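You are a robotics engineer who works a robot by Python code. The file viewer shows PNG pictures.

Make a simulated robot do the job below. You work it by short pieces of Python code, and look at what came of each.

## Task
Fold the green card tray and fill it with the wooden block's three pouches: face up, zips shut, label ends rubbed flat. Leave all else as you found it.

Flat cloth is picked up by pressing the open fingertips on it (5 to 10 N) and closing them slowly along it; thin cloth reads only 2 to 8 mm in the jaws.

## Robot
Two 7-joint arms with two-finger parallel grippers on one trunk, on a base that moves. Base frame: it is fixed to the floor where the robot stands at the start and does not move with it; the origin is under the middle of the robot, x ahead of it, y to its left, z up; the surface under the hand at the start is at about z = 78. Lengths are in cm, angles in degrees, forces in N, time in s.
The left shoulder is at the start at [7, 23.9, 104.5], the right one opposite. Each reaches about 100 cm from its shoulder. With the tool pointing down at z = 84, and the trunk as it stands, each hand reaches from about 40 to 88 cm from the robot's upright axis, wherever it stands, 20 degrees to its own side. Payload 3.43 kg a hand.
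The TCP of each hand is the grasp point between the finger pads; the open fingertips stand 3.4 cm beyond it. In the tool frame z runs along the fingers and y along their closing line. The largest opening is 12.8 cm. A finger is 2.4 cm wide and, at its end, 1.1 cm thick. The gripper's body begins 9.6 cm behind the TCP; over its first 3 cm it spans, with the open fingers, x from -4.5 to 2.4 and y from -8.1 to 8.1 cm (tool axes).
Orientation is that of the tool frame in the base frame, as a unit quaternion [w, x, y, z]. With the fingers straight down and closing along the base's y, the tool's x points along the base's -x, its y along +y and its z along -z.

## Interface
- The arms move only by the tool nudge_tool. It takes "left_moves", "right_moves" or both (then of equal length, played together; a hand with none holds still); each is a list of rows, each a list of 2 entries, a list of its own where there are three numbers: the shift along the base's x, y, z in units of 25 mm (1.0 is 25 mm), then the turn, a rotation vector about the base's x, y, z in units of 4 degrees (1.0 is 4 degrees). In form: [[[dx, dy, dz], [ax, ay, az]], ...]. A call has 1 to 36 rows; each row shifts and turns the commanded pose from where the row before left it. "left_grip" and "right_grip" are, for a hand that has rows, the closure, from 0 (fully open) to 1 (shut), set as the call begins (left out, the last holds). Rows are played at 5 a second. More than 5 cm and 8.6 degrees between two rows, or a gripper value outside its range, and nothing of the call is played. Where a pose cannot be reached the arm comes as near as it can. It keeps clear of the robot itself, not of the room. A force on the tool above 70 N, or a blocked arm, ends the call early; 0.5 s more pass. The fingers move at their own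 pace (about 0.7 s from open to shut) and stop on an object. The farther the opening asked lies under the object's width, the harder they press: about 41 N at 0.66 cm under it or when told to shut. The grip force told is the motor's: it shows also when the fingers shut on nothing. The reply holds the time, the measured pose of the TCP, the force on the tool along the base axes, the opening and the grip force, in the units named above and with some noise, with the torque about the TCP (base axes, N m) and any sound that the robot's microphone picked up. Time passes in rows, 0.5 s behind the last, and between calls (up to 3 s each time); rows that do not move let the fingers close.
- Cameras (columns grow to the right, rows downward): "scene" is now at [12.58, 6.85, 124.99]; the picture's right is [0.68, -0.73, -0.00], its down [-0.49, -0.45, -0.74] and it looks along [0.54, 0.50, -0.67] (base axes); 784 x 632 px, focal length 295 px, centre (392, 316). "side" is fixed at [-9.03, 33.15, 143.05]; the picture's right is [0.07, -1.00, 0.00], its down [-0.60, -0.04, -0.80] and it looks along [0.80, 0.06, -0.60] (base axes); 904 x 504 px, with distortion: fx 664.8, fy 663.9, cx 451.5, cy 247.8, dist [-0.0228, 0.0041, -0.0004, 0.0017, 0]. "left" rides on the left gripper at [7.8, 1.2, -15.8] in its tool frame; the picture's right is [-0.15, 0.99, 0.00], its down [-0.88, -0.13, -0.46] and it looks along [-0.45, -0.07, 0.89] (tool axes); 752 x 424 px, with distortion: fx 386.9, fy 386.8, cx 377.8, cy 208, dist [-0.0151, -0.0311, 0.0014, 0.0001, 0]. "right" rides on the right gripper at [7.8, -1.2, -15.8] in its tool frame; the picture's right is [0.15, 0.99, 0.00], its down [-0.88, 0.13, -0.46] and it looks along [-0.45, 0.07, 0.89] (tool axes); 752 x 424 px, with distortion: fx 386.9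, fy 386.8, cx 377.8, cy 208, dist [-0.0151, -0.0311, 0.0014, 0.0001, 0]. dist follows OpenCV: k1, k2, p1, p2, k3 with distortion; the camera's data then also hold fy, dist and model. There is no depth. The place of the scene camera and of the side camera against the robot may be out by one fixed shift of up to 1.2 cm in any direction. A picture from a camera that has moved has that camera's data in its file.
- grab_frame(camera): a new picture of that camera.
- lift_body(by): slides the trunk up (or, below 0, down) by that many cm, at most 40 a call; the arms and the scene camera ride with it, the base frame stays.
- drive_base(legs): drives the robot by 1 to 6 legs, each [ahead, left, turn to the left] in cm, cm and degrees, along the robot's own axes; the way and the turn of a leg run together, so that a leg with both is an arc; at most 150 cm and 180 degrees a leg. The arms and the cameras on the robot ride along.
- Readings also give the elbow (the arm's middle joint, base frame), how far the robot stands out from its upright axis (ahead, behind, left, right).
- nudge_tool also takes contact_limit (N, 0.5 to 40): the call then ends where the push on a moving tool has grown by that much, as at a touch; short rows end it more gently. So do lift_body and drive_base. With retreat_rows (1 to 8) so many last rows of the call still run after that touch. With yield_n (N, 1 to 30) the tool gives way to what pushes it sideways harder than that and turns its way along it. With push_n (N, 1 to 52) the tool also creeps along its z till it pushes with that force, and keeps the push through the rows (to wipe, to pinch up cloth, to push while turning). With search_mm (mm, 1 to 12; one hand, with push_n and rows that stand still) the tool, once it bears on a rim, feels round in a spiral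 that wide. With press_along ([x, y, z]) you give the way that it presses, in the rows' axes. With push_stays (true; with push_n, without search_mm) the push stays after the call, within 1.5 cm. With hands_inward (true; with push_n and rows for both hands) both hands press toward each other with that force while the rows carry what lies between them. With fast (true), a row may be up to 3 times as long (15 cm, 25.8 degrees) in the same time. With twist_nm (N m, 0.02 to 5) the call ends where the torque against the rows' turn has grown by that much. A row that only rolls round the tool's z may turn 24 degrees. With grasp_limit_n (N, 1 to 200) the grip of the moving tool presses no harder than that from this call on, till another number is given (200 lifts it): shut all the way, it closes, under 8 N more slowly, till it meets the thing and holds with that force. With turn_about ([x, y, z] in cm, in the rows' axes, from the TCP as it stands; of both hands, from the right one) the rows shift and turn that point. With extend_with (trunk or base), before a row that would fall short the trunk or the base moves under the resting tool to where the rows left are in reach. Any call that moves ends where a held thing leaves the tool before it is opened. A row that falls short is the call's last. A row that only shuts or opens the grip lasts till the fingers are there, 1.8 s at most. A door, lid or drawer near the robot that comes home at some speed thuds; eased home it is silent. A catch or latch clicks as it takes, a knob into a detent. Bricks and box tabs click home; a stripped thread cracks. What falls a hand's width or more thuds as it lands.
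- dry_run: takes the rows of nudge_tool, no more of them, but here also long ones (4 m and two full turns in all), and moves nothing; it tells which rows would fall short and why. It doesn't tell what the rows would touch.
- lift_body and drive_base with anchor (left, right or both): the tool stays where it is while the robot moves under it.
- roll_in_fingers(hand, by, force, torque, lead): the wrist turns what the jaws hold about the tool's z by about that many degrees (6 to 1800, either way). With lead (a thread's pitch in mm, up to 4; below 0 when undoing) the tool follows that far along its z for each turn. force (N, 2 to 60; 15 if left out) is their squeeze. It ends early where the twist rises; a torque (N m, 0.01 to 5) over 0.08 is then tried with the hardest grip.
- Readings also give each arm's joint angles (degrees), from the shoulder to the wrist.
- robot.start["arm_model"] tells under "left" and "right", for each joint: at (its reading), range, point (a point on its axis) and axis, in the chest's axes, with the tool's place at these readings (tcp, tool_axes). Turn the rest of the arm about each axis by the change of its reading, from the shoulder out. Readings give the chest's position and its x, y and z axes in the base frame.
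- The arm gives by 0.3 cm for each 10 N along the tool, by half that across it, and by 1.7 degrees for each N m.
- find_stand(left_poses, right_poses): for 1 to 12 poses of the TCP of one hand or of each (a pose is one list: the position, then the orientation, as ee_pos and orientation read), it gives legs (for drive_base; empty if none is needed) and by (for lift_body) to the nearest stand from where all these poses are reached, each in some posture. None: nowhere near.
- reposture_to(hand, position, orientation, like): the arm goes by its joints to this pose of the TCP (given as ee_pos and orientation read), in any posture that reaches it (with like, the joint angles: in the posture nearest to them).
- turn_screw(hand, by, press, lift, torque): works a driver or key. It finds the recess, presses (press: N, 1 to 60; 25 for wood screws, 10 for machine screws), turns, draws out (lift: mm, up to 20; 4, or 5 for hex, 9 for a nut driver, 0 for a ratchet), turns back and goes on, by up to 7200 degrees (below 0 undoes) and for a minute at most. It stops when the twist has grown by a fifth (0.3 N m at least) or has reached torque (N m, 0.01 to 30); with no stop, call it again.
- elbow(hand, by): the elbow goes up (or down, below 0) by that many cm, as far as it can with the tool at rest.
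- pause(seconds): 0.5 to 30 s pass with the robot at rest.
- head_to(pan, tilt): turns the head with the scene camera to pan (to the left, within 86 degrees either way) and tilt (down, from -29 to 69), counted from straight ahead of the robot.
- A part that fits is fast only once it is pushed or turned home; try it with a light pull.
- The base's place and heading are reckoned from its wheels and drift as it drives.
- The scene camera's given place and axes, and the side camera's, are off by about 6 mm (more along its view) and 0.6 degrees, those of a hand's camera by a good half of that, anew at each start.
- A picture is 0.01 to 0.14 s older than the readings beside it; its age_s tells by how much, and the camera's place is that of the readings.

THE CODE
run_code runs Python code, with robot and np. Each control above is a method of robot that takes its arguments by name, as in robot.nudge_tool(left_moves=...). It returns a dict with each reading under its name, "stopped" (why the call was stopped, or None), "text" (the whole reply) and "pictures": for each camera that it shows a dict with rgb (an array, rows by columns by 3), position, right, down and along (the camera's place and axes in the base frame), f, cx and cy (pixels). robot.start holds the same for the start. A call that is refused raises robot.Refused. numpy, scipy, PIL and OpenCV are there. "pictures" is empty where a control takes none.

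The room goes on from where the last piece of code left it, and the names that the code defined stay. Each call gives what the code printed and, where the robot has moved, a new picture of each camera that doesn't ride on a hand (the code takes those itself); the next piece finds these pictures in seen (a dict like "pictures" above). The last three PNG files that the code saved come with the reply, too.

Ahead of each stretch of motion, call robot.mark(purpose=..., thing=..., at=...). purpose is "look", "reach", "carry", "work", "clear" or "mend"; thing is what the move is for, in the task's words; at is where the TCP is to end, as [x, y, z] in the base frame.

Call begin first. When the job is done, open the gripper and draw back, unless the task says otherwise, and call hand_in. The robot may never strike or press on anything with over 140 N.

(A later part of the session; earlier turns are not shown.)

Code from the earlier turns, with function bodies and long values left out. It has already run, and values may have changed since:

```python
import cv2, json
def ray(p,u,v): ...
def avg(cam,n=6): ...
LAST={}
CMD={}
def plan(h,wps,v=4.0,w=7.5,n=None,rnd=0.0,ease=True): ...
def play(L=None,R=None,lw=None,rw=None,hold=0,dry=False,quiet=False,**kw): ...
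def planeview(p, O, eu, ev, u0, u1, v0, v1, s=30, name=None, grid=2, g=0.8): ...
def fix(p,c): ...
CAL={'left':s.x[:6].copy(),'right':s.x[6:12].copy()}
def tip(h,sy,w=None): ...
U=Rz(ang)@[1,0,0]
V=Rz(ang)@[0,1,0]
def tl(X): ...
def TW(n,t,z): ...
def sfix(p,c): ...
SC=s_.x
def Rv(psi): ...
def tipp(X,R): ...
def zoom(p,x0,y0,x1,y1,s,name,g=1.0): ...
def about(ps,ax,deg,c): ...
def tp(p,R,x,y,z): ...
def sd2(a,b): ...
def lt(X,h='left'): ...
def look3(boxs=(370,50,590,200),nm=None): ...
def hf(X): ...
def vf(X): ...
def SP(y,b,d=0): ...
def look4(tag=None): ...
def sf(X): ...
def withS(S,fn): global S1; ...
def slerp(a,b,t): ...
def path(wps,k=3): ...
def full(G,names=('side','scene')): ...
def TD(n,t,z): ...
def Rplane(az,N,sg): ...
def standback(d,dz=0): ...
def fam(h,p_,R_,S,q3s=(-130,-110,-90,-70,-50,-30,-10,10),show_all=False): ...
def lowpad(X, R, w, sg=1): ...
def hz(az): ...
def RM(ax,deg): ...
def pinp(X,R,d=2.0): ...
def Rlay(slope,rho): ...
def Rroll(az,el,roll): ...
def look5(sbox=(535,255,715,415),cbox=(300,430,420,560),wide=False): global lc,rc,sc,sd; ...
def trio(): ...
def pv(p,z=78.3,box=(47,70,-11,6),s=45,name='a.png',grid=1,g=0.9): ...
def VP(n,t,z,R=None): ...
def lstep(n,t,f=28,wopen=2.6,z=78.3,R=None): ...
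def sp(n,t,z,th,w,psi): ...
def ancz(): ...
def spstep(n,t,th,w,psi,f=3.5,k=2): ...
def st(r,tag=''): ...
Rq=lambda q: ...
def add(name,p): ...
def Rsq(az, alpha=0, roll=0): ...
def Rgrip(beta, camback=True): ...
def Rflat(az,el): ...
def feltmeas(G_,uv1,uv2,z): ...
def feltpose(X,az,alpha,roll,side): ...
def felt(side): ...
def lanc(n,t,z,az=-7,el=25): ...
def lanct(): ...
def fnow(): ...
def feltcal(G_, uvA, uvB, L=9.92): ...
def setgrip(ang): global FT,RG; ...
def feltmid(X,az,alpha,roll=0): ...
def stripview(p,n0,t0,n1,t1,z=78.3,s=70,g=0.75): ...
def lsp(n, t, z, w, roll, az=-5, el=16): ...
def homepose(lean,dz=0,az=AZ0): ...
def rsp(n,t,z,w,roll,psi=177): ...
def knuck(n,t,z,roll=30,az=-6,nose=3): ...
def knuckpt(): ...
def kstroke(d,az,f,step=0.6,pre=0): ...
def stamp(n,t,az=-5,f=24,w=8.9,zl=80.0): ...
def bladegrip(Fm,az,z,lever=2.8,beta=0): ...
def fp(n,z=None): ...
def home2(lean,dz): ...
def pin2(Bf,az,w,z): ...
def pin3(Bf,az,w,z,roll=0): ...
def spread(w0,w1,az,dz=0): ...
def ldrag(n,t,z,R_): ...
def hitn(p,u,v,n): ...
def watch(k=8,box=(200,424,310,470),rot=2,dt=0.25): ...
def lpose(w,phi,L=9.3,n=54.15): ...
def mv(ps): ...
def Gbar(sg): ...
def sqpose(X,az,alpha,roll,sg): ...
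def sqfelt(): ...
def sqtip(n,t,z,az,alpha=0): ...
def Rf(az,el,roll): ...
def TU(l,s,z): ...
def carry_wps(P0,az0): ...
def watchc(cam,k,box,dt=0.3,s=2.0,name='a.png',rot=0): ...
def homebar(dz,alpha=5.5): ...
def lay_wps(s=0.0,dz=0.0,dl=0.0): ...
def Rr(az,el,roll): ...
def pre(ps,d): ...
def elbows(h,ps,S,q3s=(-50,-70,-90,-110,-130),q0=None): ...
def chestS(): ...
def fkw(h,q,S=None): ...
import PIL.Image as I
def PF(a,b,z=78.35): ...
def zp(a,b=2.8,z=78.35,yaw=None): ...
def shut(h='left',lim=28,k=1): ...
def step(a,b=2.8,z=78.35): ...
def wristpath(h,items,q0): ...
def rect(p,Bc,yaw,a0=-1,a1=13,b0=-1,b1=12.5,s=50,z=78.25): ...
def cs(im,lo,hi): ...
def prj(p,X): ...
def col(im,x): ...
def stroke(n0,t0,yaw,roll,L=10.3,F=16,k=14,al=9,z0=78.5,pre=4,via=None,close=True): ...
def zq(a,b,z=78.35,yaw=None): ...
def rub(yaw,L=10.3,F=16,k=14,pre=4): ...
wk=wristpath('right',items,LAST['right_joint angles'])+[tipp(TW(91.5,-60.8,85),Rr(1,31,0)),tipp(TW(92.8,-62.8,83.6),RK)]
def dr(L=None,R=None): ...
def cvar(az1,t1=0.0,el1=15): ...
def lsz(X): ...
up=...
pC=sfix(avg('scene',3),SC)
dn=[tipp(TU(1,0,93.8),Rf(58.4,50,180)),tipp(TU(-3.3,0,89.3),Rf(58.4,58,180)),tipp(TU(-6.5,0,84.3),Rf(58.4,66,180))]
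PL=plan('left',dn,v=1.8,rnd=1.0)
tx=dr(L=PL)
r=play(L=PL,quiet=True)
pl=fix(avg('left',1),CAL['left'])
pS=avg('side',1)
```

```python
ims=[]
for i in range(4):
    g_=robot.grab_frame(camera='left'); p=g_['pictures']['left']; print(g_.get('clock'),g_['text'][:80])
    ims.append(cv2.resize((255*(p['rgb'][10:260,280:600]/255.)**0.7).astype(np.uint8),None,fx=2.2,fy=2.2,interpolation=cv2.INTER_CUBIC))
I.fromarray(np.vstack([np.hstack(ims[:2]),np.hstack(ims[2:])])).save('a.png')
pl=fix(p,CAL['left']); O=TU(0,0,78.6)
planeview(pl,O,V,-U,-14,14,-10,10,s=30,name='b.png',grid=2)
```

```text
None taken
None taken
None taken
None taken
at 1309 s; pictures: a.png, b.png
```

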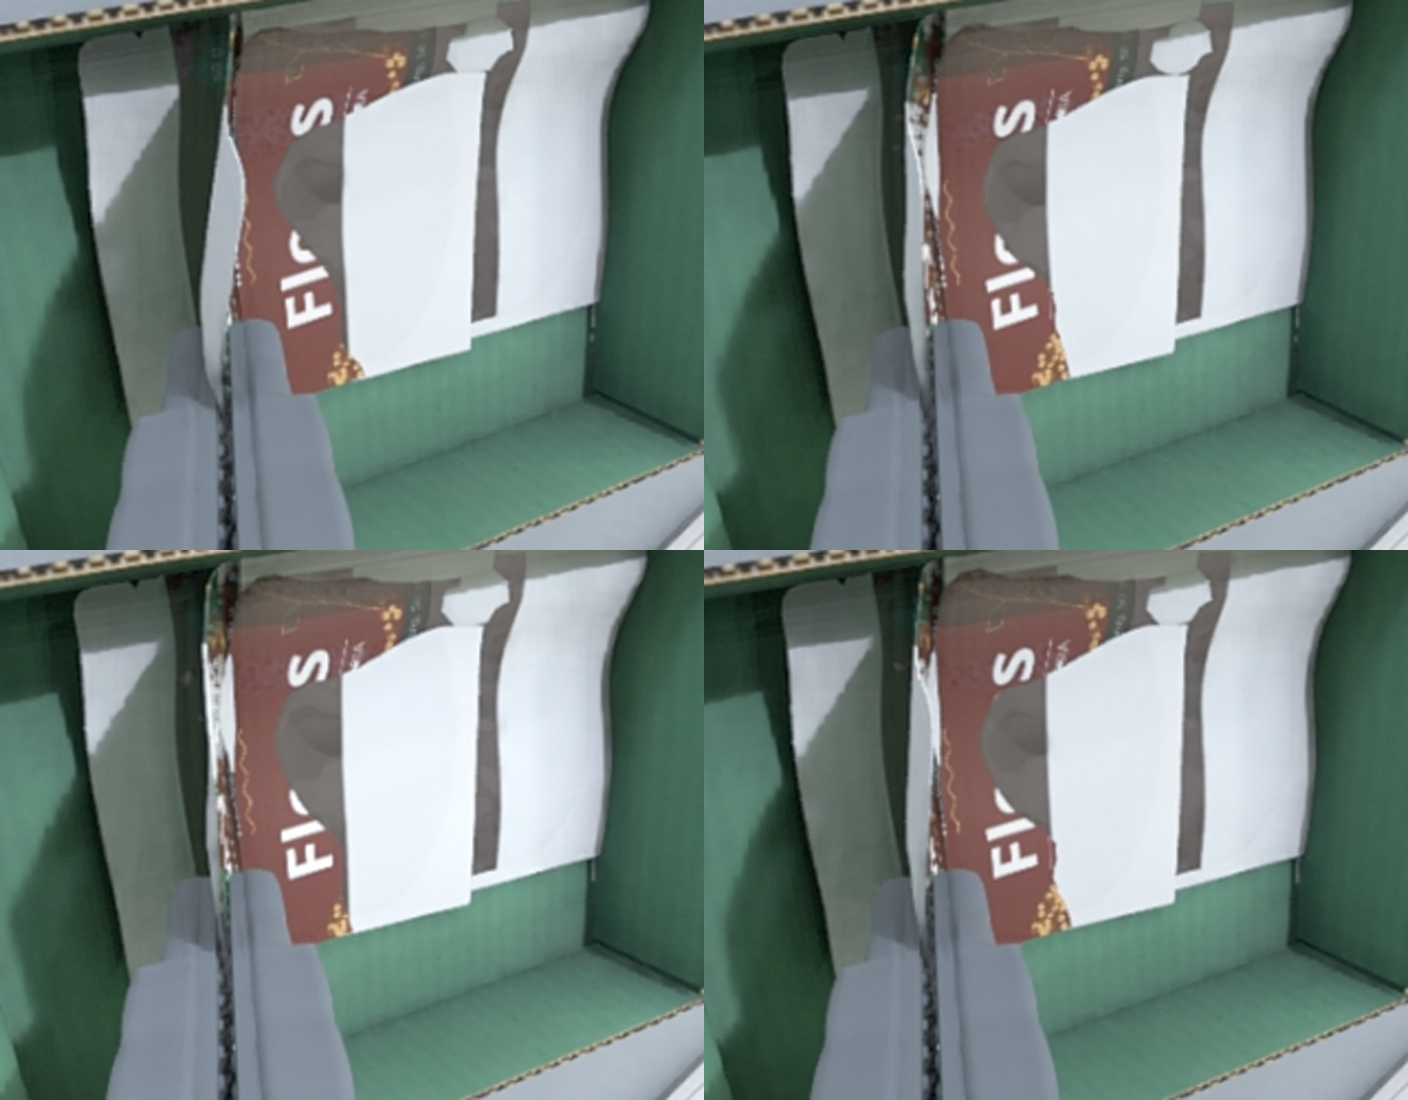

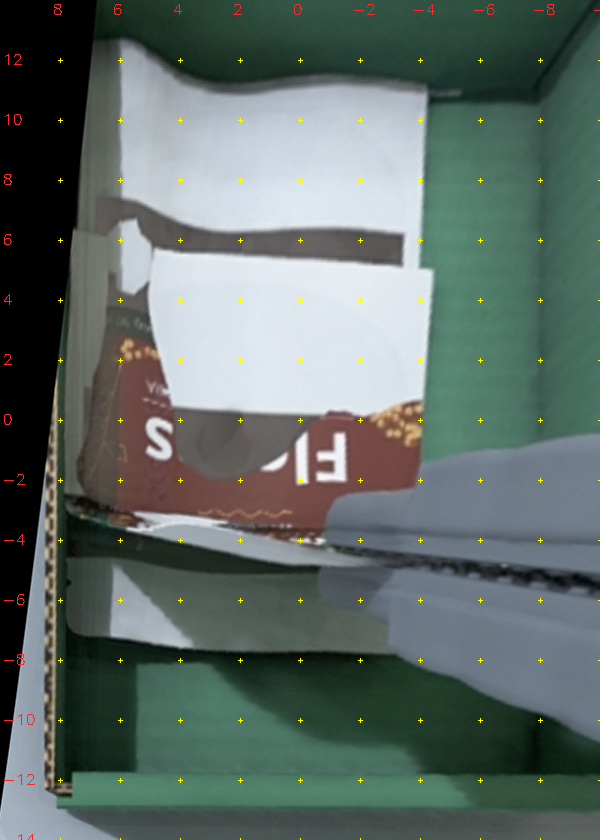

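```python
wl=[tipp(TU(-3.3,0.8,89.3),Rf(58.4,58,180)),tipp(TU(1,0.8,95.5),Rf(58.4,54,180)),tipp(TU(2.5,0,103),Rf(58.4,50,180)),tipp(TU(1,-1,108),Rf(50,47,180)),tipp(TW(66,6,107.5),Rf(20,45,180)),tipp(TW(64.5,-0.5,105),Rf(6,44,180))]
PL=plan('left',wl,v=2.6,w=6,rnd=1.5)
wr=wk[-2::-1][:4]+[tipp(TW(85,-15,87),Rv(178))]
PR=plan('right',wr,v=3.6,w=6.5,rnd=1.5); print(len(PL),len(PR))
tx=dr(L=PL,R=PR); print(tx)
if tx.startswith('every'):
    robot.mark(purpose='mend',thing='Gayo and Flores pouches, to part them on the table',at=wl[-1][0].tolist())
    r=play(L=PL,R=PR,rw=6.0,quiet=True); st(r); print(r['left_joint angles'],r['right_joint angles'])
    pl=fix(avg('left',1),CAL['left']); I.fromarray((255*(pl['rgb']/255.)**0.7).astype(np.uint8)).resize((1128,636),I.LANCZOS).save('a.png')
    pr=fix(avg('right',1),CAL['right']); I.fromarray((255*(pr['rgb']/255.)**0.7).astype(np.uint8)).resize((1128,636),I.LANCZOS).save('b.png')
```

```text
21 20
every row is in reach
 1317.0 L w 0.11 g 19.4 F [0.36 1.46 0.3 ] | R F [ 0.51 -0.06 -0.4 ] T [ 0.02  0.02 -0.02] [ 85.18 -12.01  86.98] [ 84.97 -18.03  87.  ] None
[56.4, -5.0, -77.9, 111.6, 15.9, -98.3, -25.5] [66.1, 55.4, -83.3, 79.4, 78.8, -74.8, -118.5]
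at 1318 s; pictures: scene, side, a.png, b.png
```

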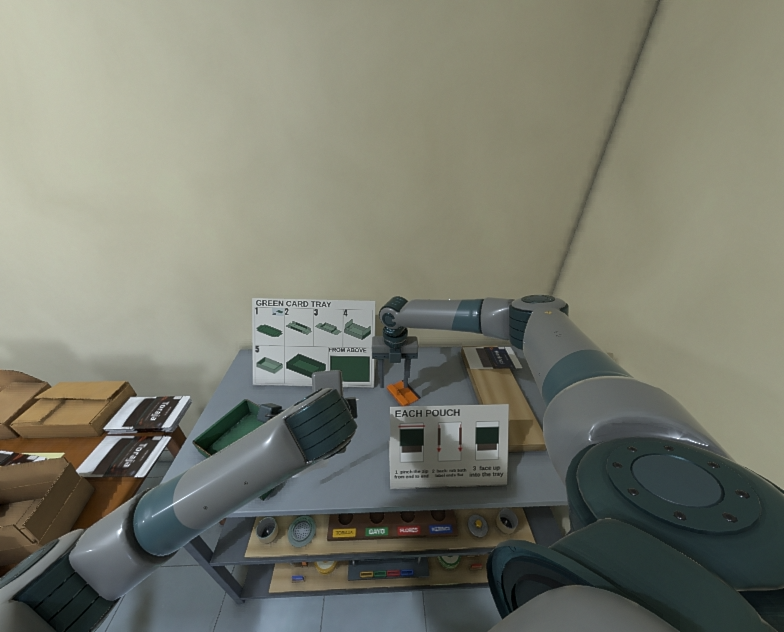

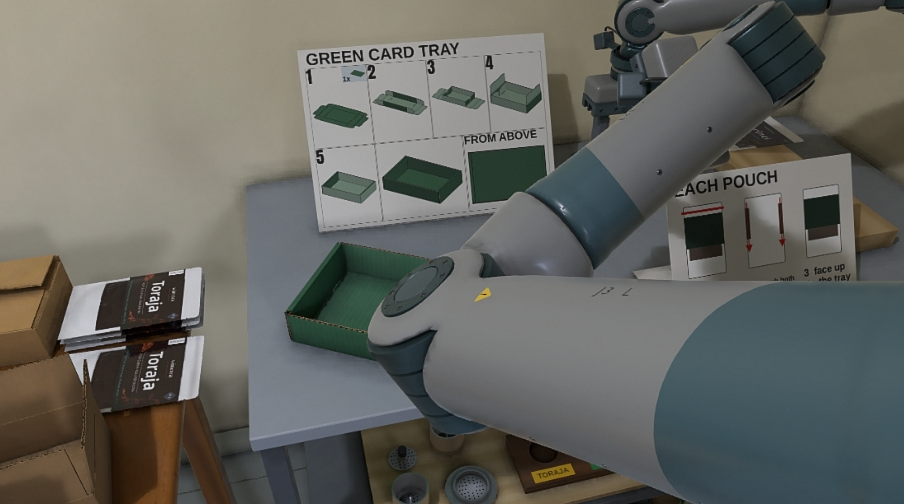

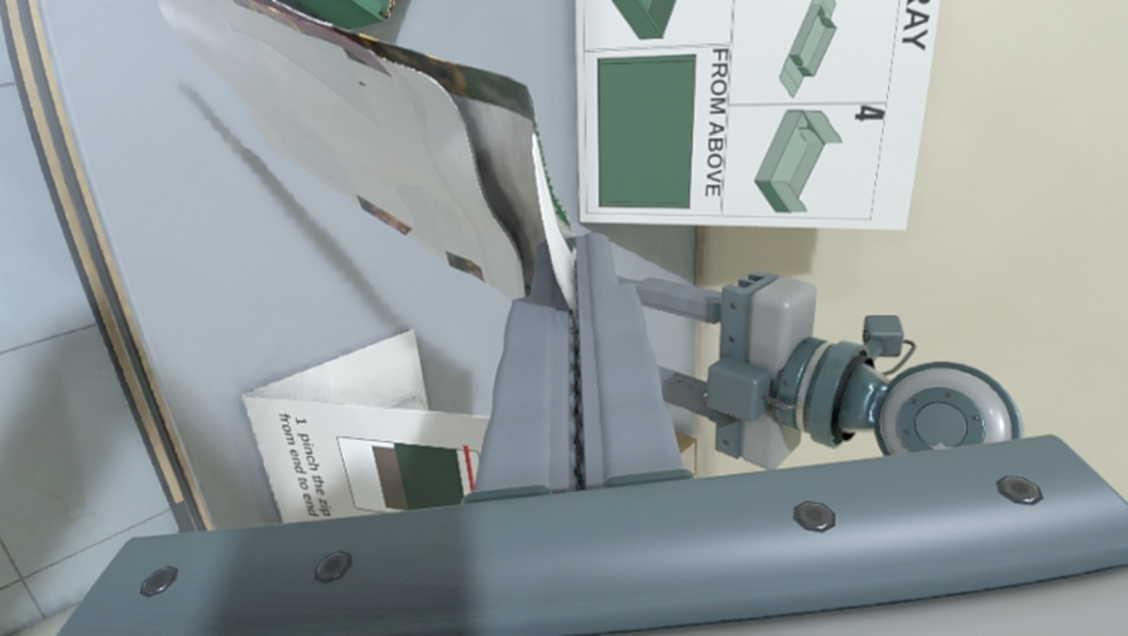

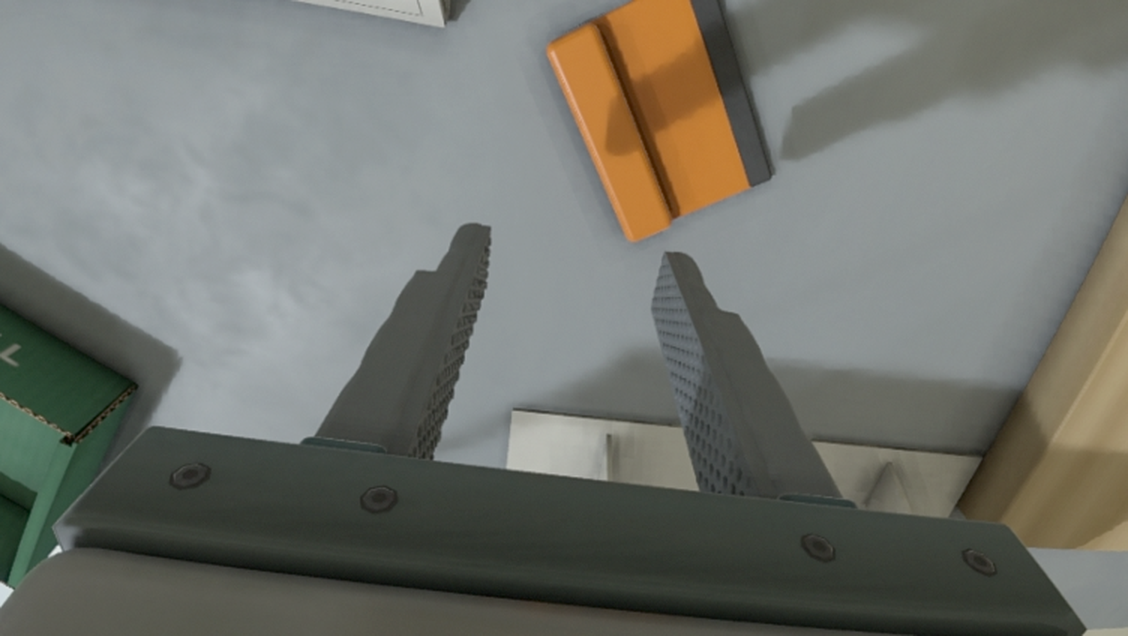

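```python
def hitz(p,u,v,z):
    o,d=ray(p,u,v); return tl(o+d*(z-o[2])/d[2])
print(hitz(pl,123,57,78),hitz(pl,260,213,78),tl(pl['position']))
for uv in ((165,121),(257,143),(310,178),(112,0),(352,60)):
    print(uv,[hitz(pl,*uv,z) for z in (84,88,92,96,100)])
pl2=fix(avg('left',1),CAL['left']); I.fromarray((255*(pl2['rgb']/255.)**0.7).astype(np.uint8)).resize((1128,636),I.LANCZOS).save('a.png')
```

```text
[60.7   6.99 78.  ] [ 70.39 -11.37  78.  ] [ 50.57   5.75 118.6 ]
(165, 121) [array([60.95,  1.7 , 84.  ]), array([59.75,  2.17, 88.  ]), array([58.55,  2.64, 92.  ]), array([57.35,  3.1 , 96.  ]), array([ 56.15,   3.57, 100.  ])]
(257, 143) [array([68.63, -1.85, 84.  ]), array([66.54, -0.97, 88.  ]), array([64.45, -0.09, 92.  ]), array([62.36,  0.79, 96.  ]), array([ 60.28,   1.67, 100.  ])]
(310, 178) [array([74.12, -7.02, 84.  ]), array([71.39, -5.54, 88.  ]), array([68.67, -4.06, 92.  ]), array([65.95, -2.59, 96.  ]), array([ 63.23,  -1.11, 100.  ])]
(112, 0) [array([59.45, 10.73, 84.  ]), array([58.43, 10.16, 88.  ]), array([57.4 ,  9.58, 92.  ]), array([56.37,  9.01, 96.  ]), array([ 55.35,   8.43, 100.  ])]
(352, 60) [array([82.07,  4.76, 84.  ]), array([78.43,  4.87, 88.  ]), array([74.79,  4.99, 92.  ]), array([71.15,  5.1 , 96.  ]), array([ 67.5 ,   5.22, 100.  ])]
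at 1322 s; pictures: a.png
```

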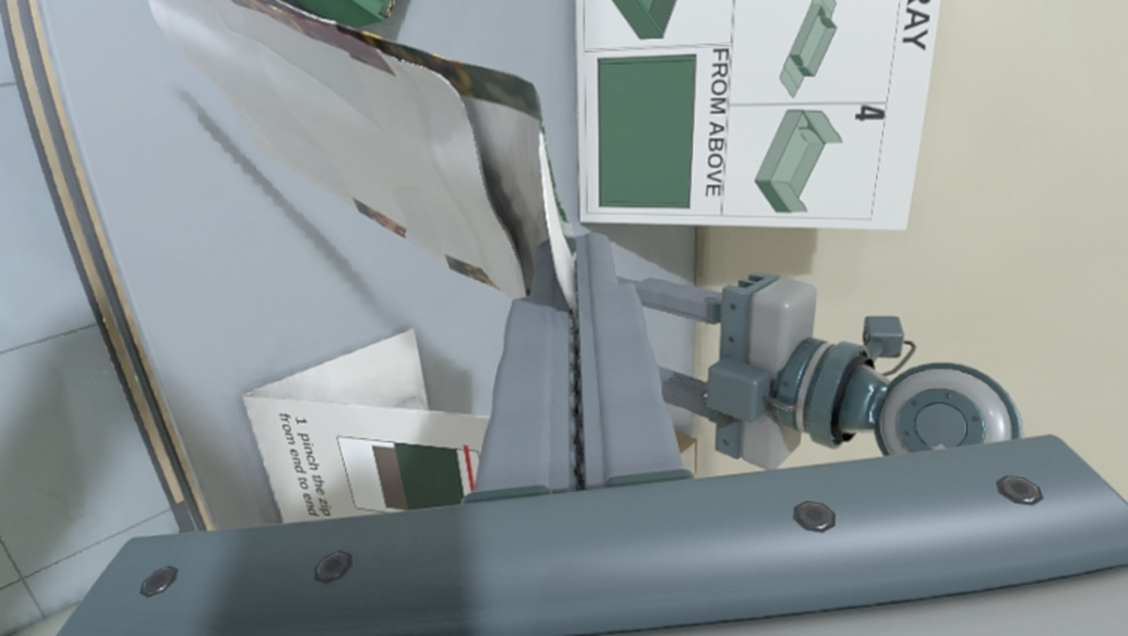

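```python
def Rk(az,el,sk): 
    R_=Rf(az,el,180); nrm=R_[:,1]*np.sign(R_[2,1]); return RM(nrm,-sk)@R_
wl=[tipp(TW(73,-4,102),Rk(3,34,10)),tipp(TW(73.6,-4,97.3),Rk(2,30,13)),tipp(TW(66,-3.5,95.0),Rk(2,30,13)),tipp(TW(57.5,-3,90),Rk(2,32,13)),tipp(TW(51.5,-2.5,84),Rk(2,34,13))]
PL=plan('left',wl,v=2.2,w=6,rnd=1.0); tx=dr(L=PL); print(len(PL),tx)
if tx.startswith('every'):
    r=play(L=PL,quiet=True); st(r); print(r['left_joint angles'])
    pl=fix(avg('left',1),CAL['left']); I.fromarray((255*(pl['rgb']/255.)**0.7).astype(np.uint8)).resize((1128,636),I.LANCZOS).save('a.png')
    pS=avg('side',1); pC=sfix(avg('scene',1),SC)
    I.fromarray(np.hstack([pv(p,box=(46,78,-14,14),s=24,name=None,grid=2) for p in (pS,pC)])).save('b.png')
```

```text
20 every row is in reach
 1329.6 L w 0.07 g 19.2 F [ 0.16 -0.16  0.1 ] | R F [-0.01  0.63  0.4 ] T [-0.03 -0.01  0.02] [ 85.18 -12.03  86.97] [ 84.96 -18.05  86.99] None
[29.5, 16.9, -90.5, 114.5, -15.8, -58.6, -24.5]
at 1331 s; pictures: scene, side, a.png, b.png
```

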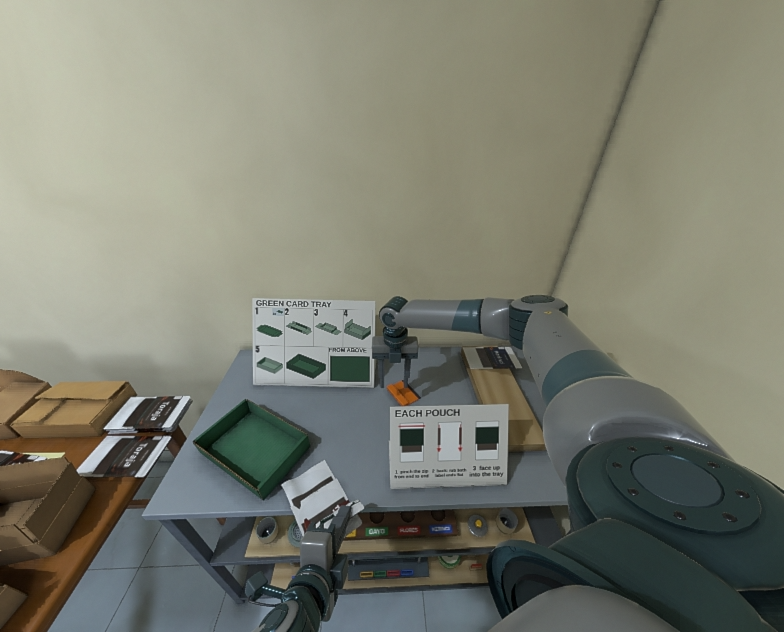

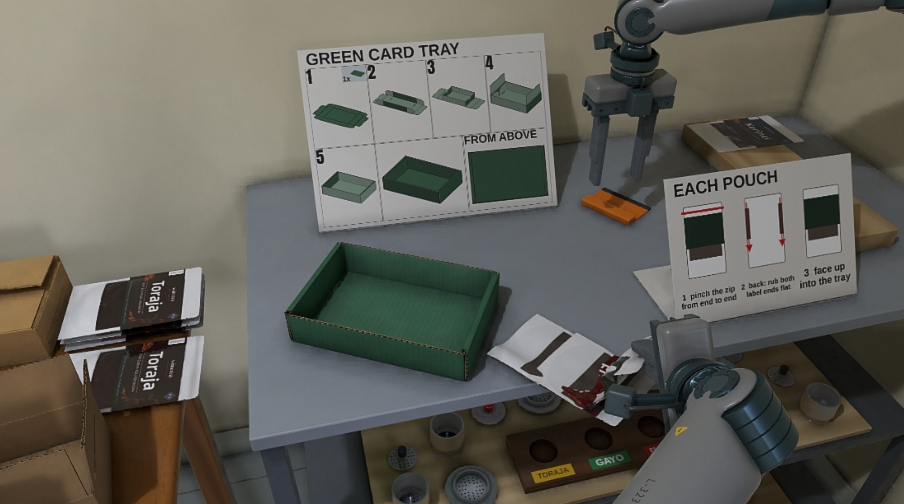

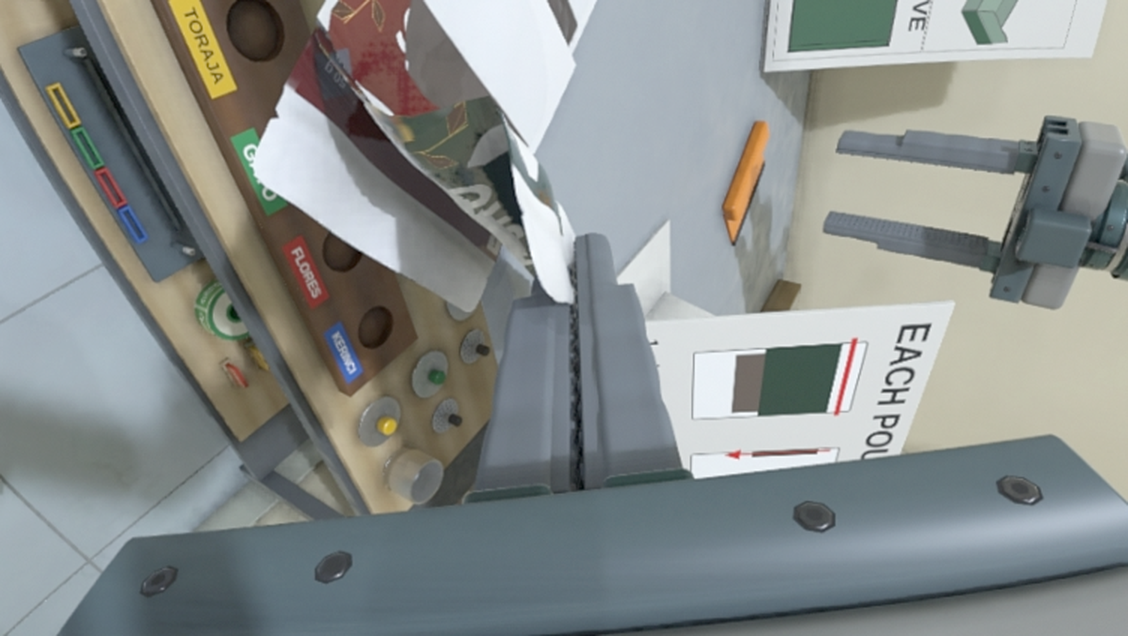

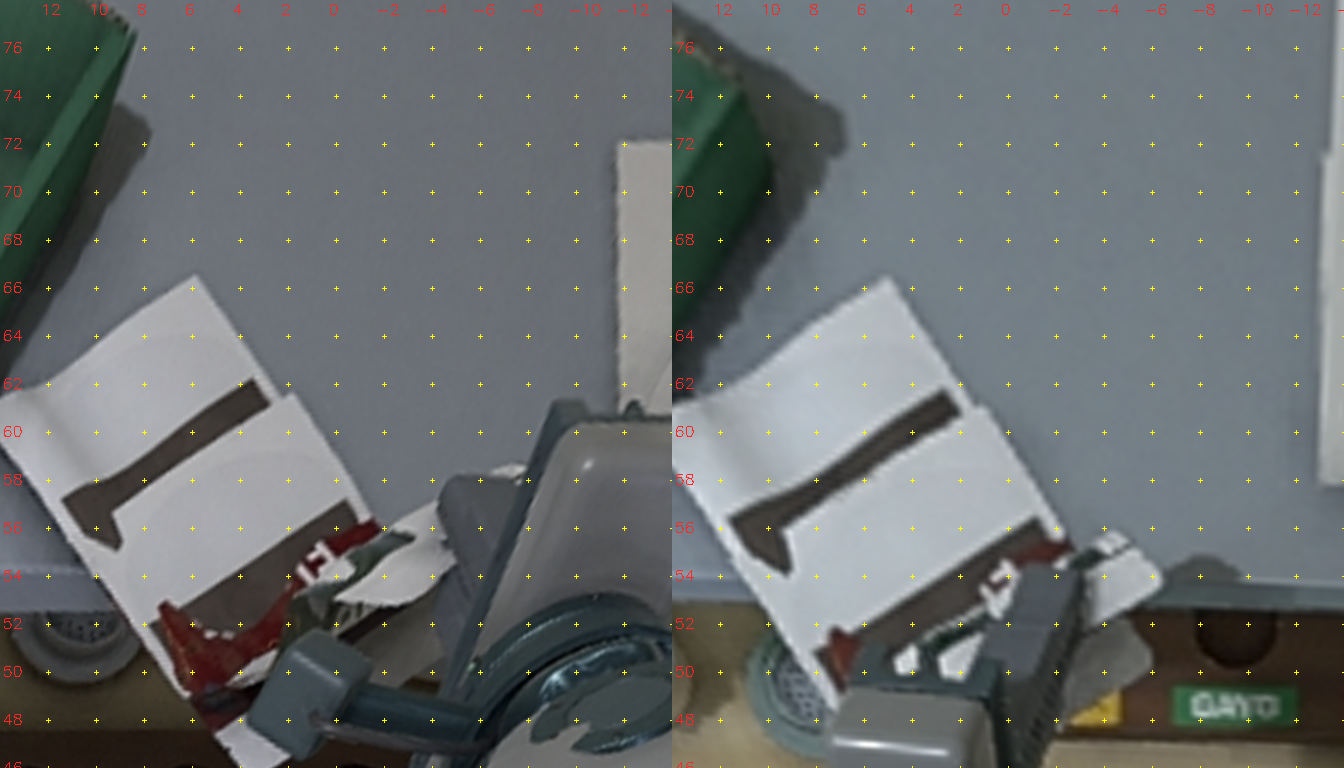

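```python
Rp_=Rv(213); pinp=tipp(TW(61.3,8.3,78.7),Rp_)
wr=[tipp(TW(73,-2,88),Rv(195)),tipp(TW(62.5,7,85.5),Rv(211)),tipp(TW(61.3,8.3,82),Rp_),pinp]
PR=plan('right',wr,v=3.8,w=7,rnd=1.0); tx=dr(R=PR); print(len(PR),tx)
for nm,e_ in {'a':tipp(TW(44,-7,99),Rf(5,10,180)),'b':tipp(TW(47,-12,99),Rf(0,10,180)),'c':tipp(TW(42,-8,92),Rf(-5,10,180)),'d':tipp(TW(48,-10,102),Rf(-10,0,180))}.items():
    print(nm,np.linalg.norm(e_[0]+e_[1][:,2]*3.4-TW(61.3,8.3,78.3)).round(1),dr(L=plan('left',[e_],v=2))[:150])
if tx.startswith('every'):
    robot.mark(purpose='mend',thing='Flores pouch, hold its foot down',at=pinp[0].tolist())
    r=play(R=PR,rw=4.5,quiet=True); st(r)
    r=play(R=[CMD['right']]*3,push_n=10,push_stays=True,quiet=True); st(r); print(r['right_joint angles'])
    pl=fix(avg('left',1),CAL['left']); I.fromarray((255*(pl['rgb']/255.)**0.7).astype(np.uint8)).resize((1128,636),I.LANCZOS).save('a.png')
    pC=sfix(avg('scene',1),SC); zoom(pC,260,440,400,560,7,'b.png',0.8)
```

```text
12 every row is in reach
a 31.0 every row is in reach
b 32.3 every row is in reach
c 28.7 every row is in reach
d 32.8 every row is in reach
 1338.4 L w 0.07 g 18.4 F [-0.57 -0.13  0.3 ] | R F [-0.06 -0.51  0.9 ] T [-0.03  0.02  0.  ] [60.02 10.56 78.78] [62.5   6.77 78.78] None
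 1339.5 L w 0.07 g 19.6 F [0.06 0.19 0.5 ] | R F [ 1.11 -0.15  9.8 ] T [-0.29 -0.12  0.01] [60.1  10.54 78.09] [62.56  6.73 78.11] None
[60.5, 29.5, -91.0, 91.6, 63.0, -75.9, -112.3]
at 1341 s; pictures: scene, side, a.png, b.png
```

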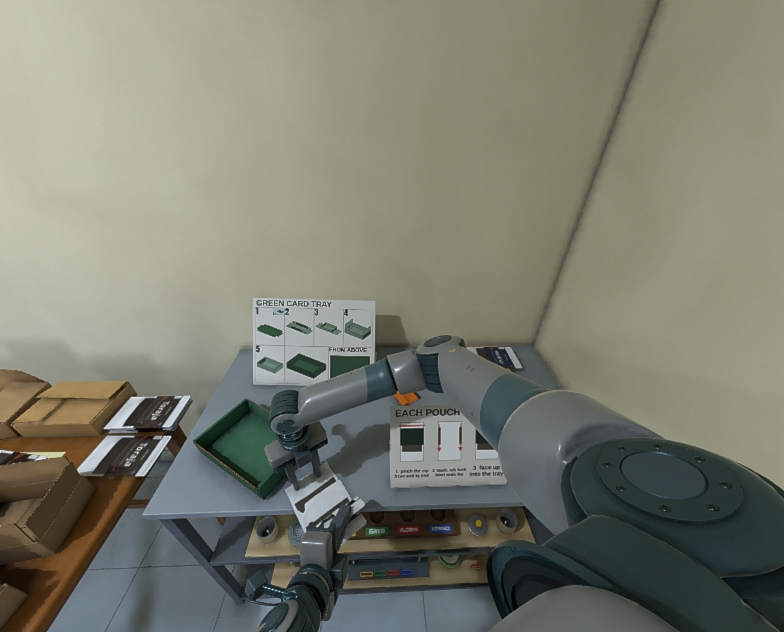

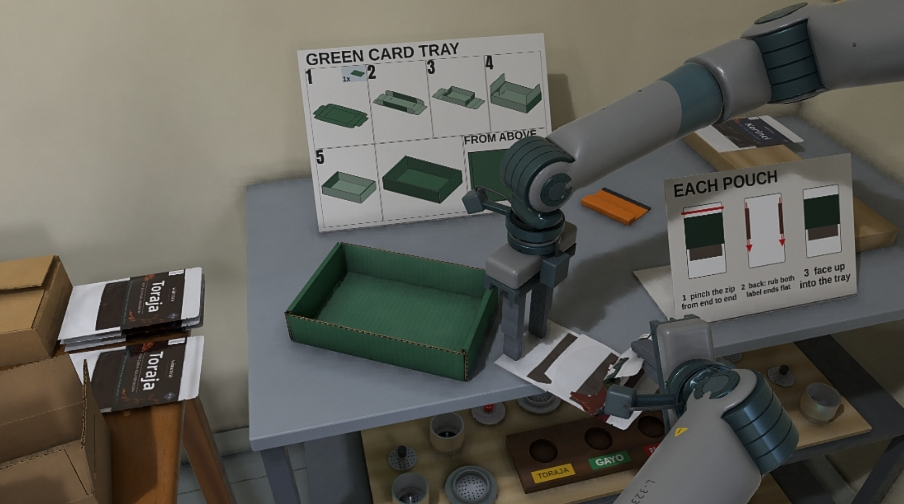

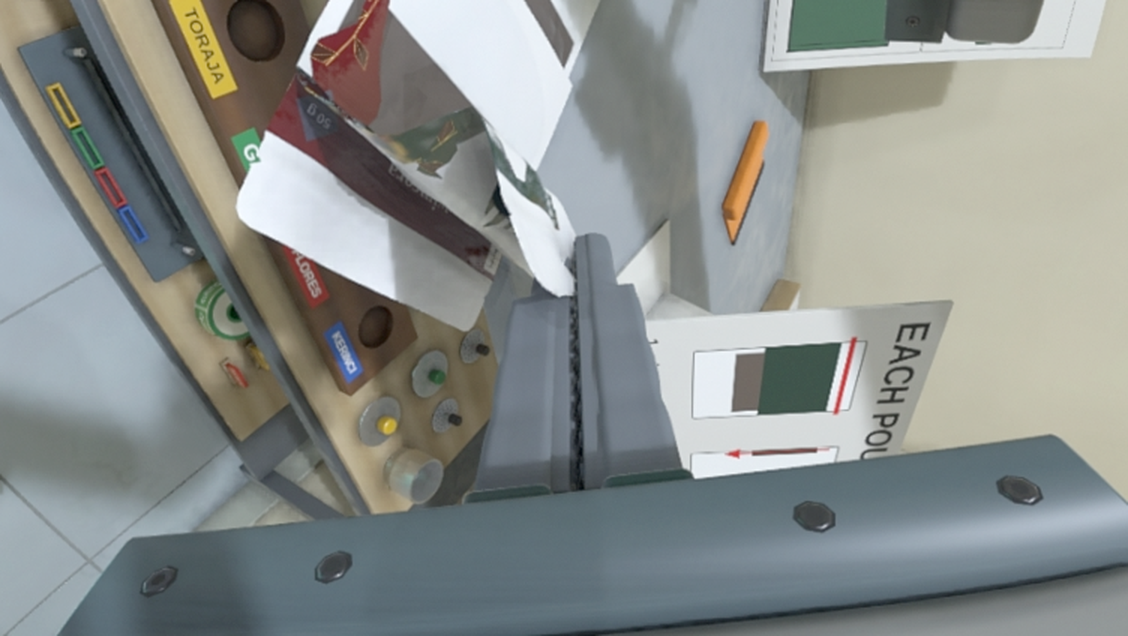

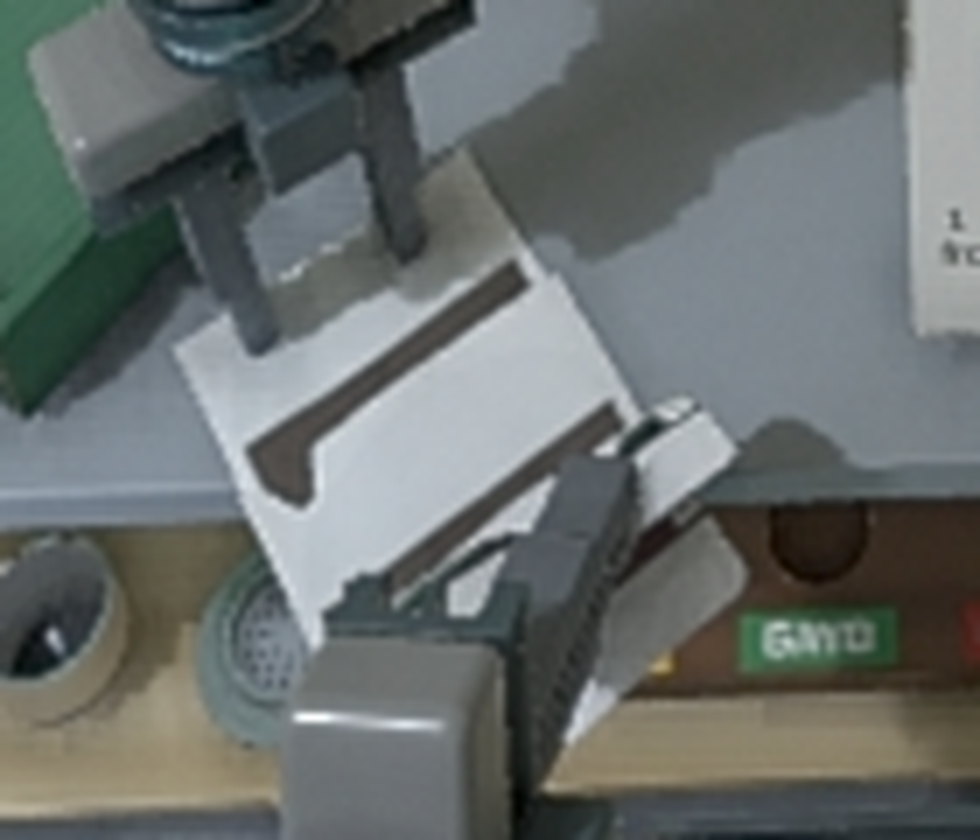

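```python
w1=[tipp(TW(48,-3.5,88),Rf(-3,28,180)),tipp(TW(44,-7,99),Rf(5,14,180))]
PL=plan('left',w1,v=1.0,w=3,rnd=1.0); print(len(PL))
robot.mark(purpose='mend',thing='Gayo pouch, draw it out of Flores',at=w1[-1][0].tolist())
r=play(L=PL,contact_limit=9,quiet=True); st(r); print(tl(tip('left',0)),r['left_joint angles'],r['stopped'])
pl=fix(avg('left',1),CAL['left']); I.fromarray((255*(pl['rgb']/255.)**0.7).astype(np.uint8)).resize((1128,636),I.LANCZOS).save('a.png')
pC=sfix(avg('scene',1),SC); zoom(pC,260,440,400,560,7,'b.png',0.8)
```

```text
19
 1348.5 L w 0.07 g 18.7 F [-0.18 -0.57  0.8 ] | R F [0.13 0.06 9.4 ] T [-0.09 -0.    0.  ] [60.11 10.59 78.06] [62.56  6.78 78.06] None
[43.61 -7.08 98.91] [15.4, 7.9, -97.6, 128.1, -54.8, -83.9, -29.9] None
at 1350 s; pictures: scene, side, a.png, b.png
```

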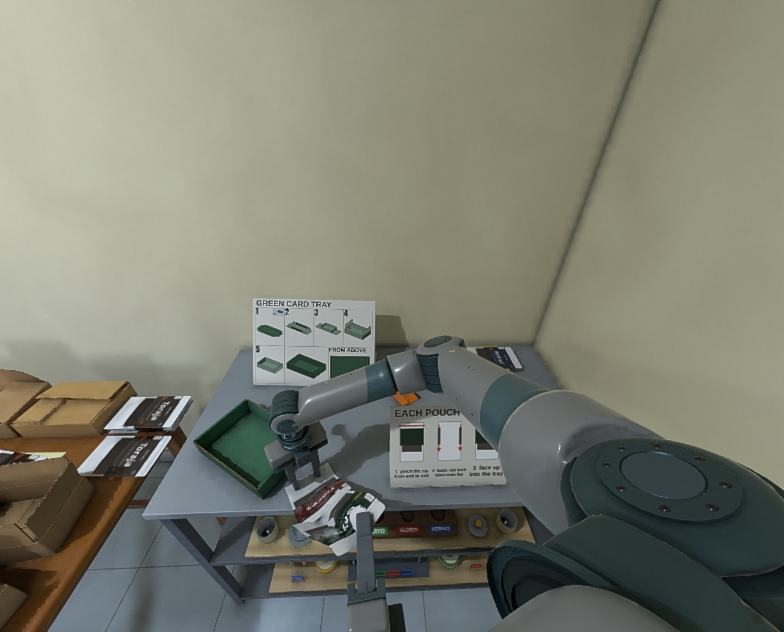

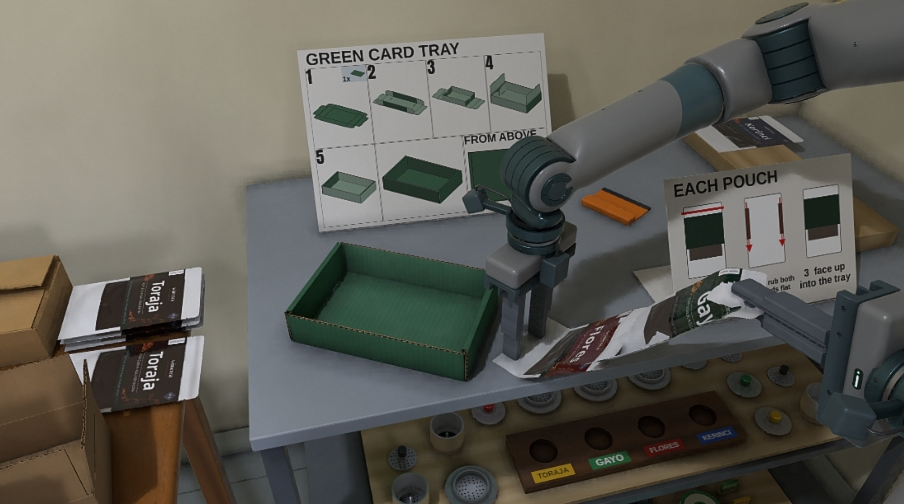

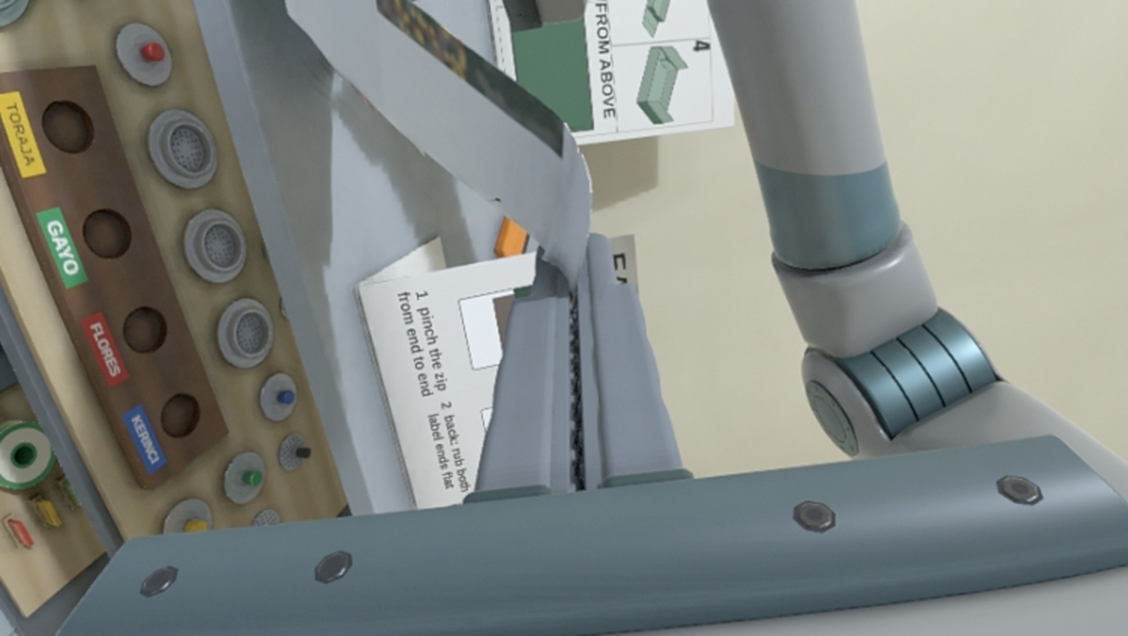

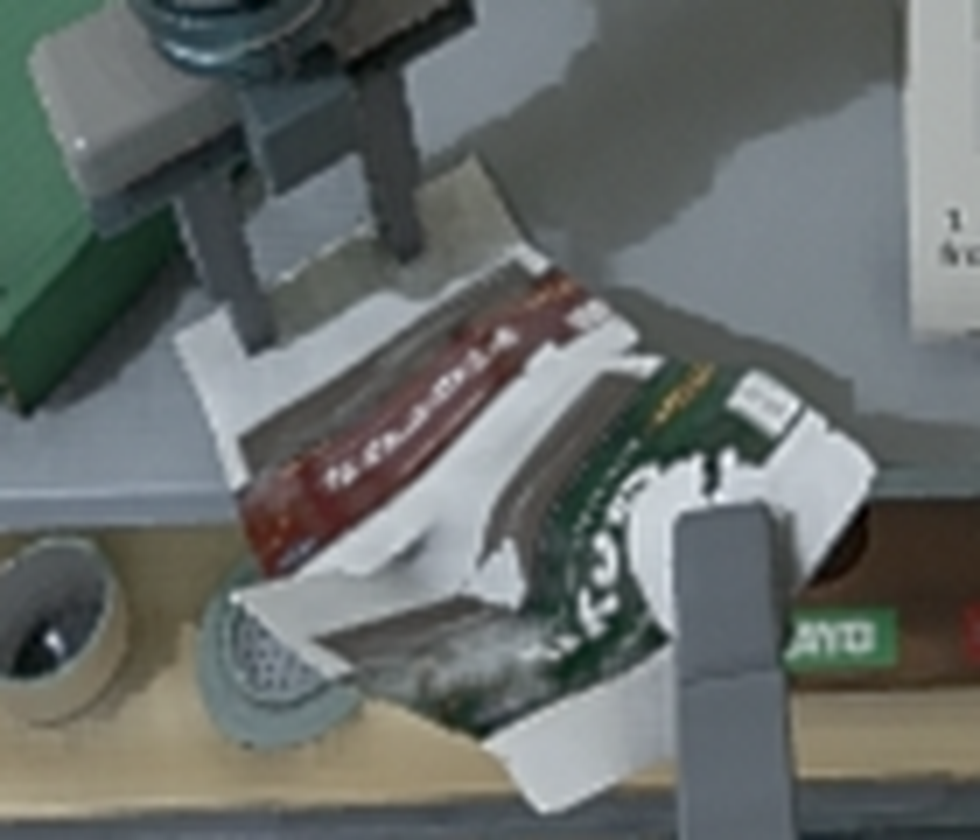

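```python
for e_ in (tipp(TW(42.5,-11.5,104),Rf(5,8,180)),tipp(TW(44.5,-13,104.5),Rf(2,6,180))):
    PL=plan('left',[e_],v=1.2,w=3); tx=dr(L=PL); print(len(PL),tx[:120])
    if tx.startswith('every'): break
if tx.startswith('every'):
    r=play(L=PL,quiet=True); st(r); print(tl(tip('left',0)),r['left_joint angles'],r['stopped'])
    pl=fix(avg('left',1),CAL['left']); I.fromarray((255*(pl['rgb']/255.)**0.7).astype(np.uint8)).resize((1128,636),I.LANCZOS).save('a.png')
    pC=sfix(avg('scene',1),SC); zoom(pC,260,440,420,580,6,'b.png',0.8)
```

```text
7 every row is in reach
 1355.3 L w 0.01 g 16.2 F [-1.27  0.3  -0.5 ] | R F [-0.19 -0.26 12.3 ] T [-0.02 -0.05  0.01] [60.08 10.59 78.06] [62.53  6.8  78.06] None
[ 42.16 -11.51 104.06] [13.0, 1.9, -102.2, 127.9, -63.8, -86.3, -33.3] None
at 1356 s; pictures: scene, side, a.png, b.png
```

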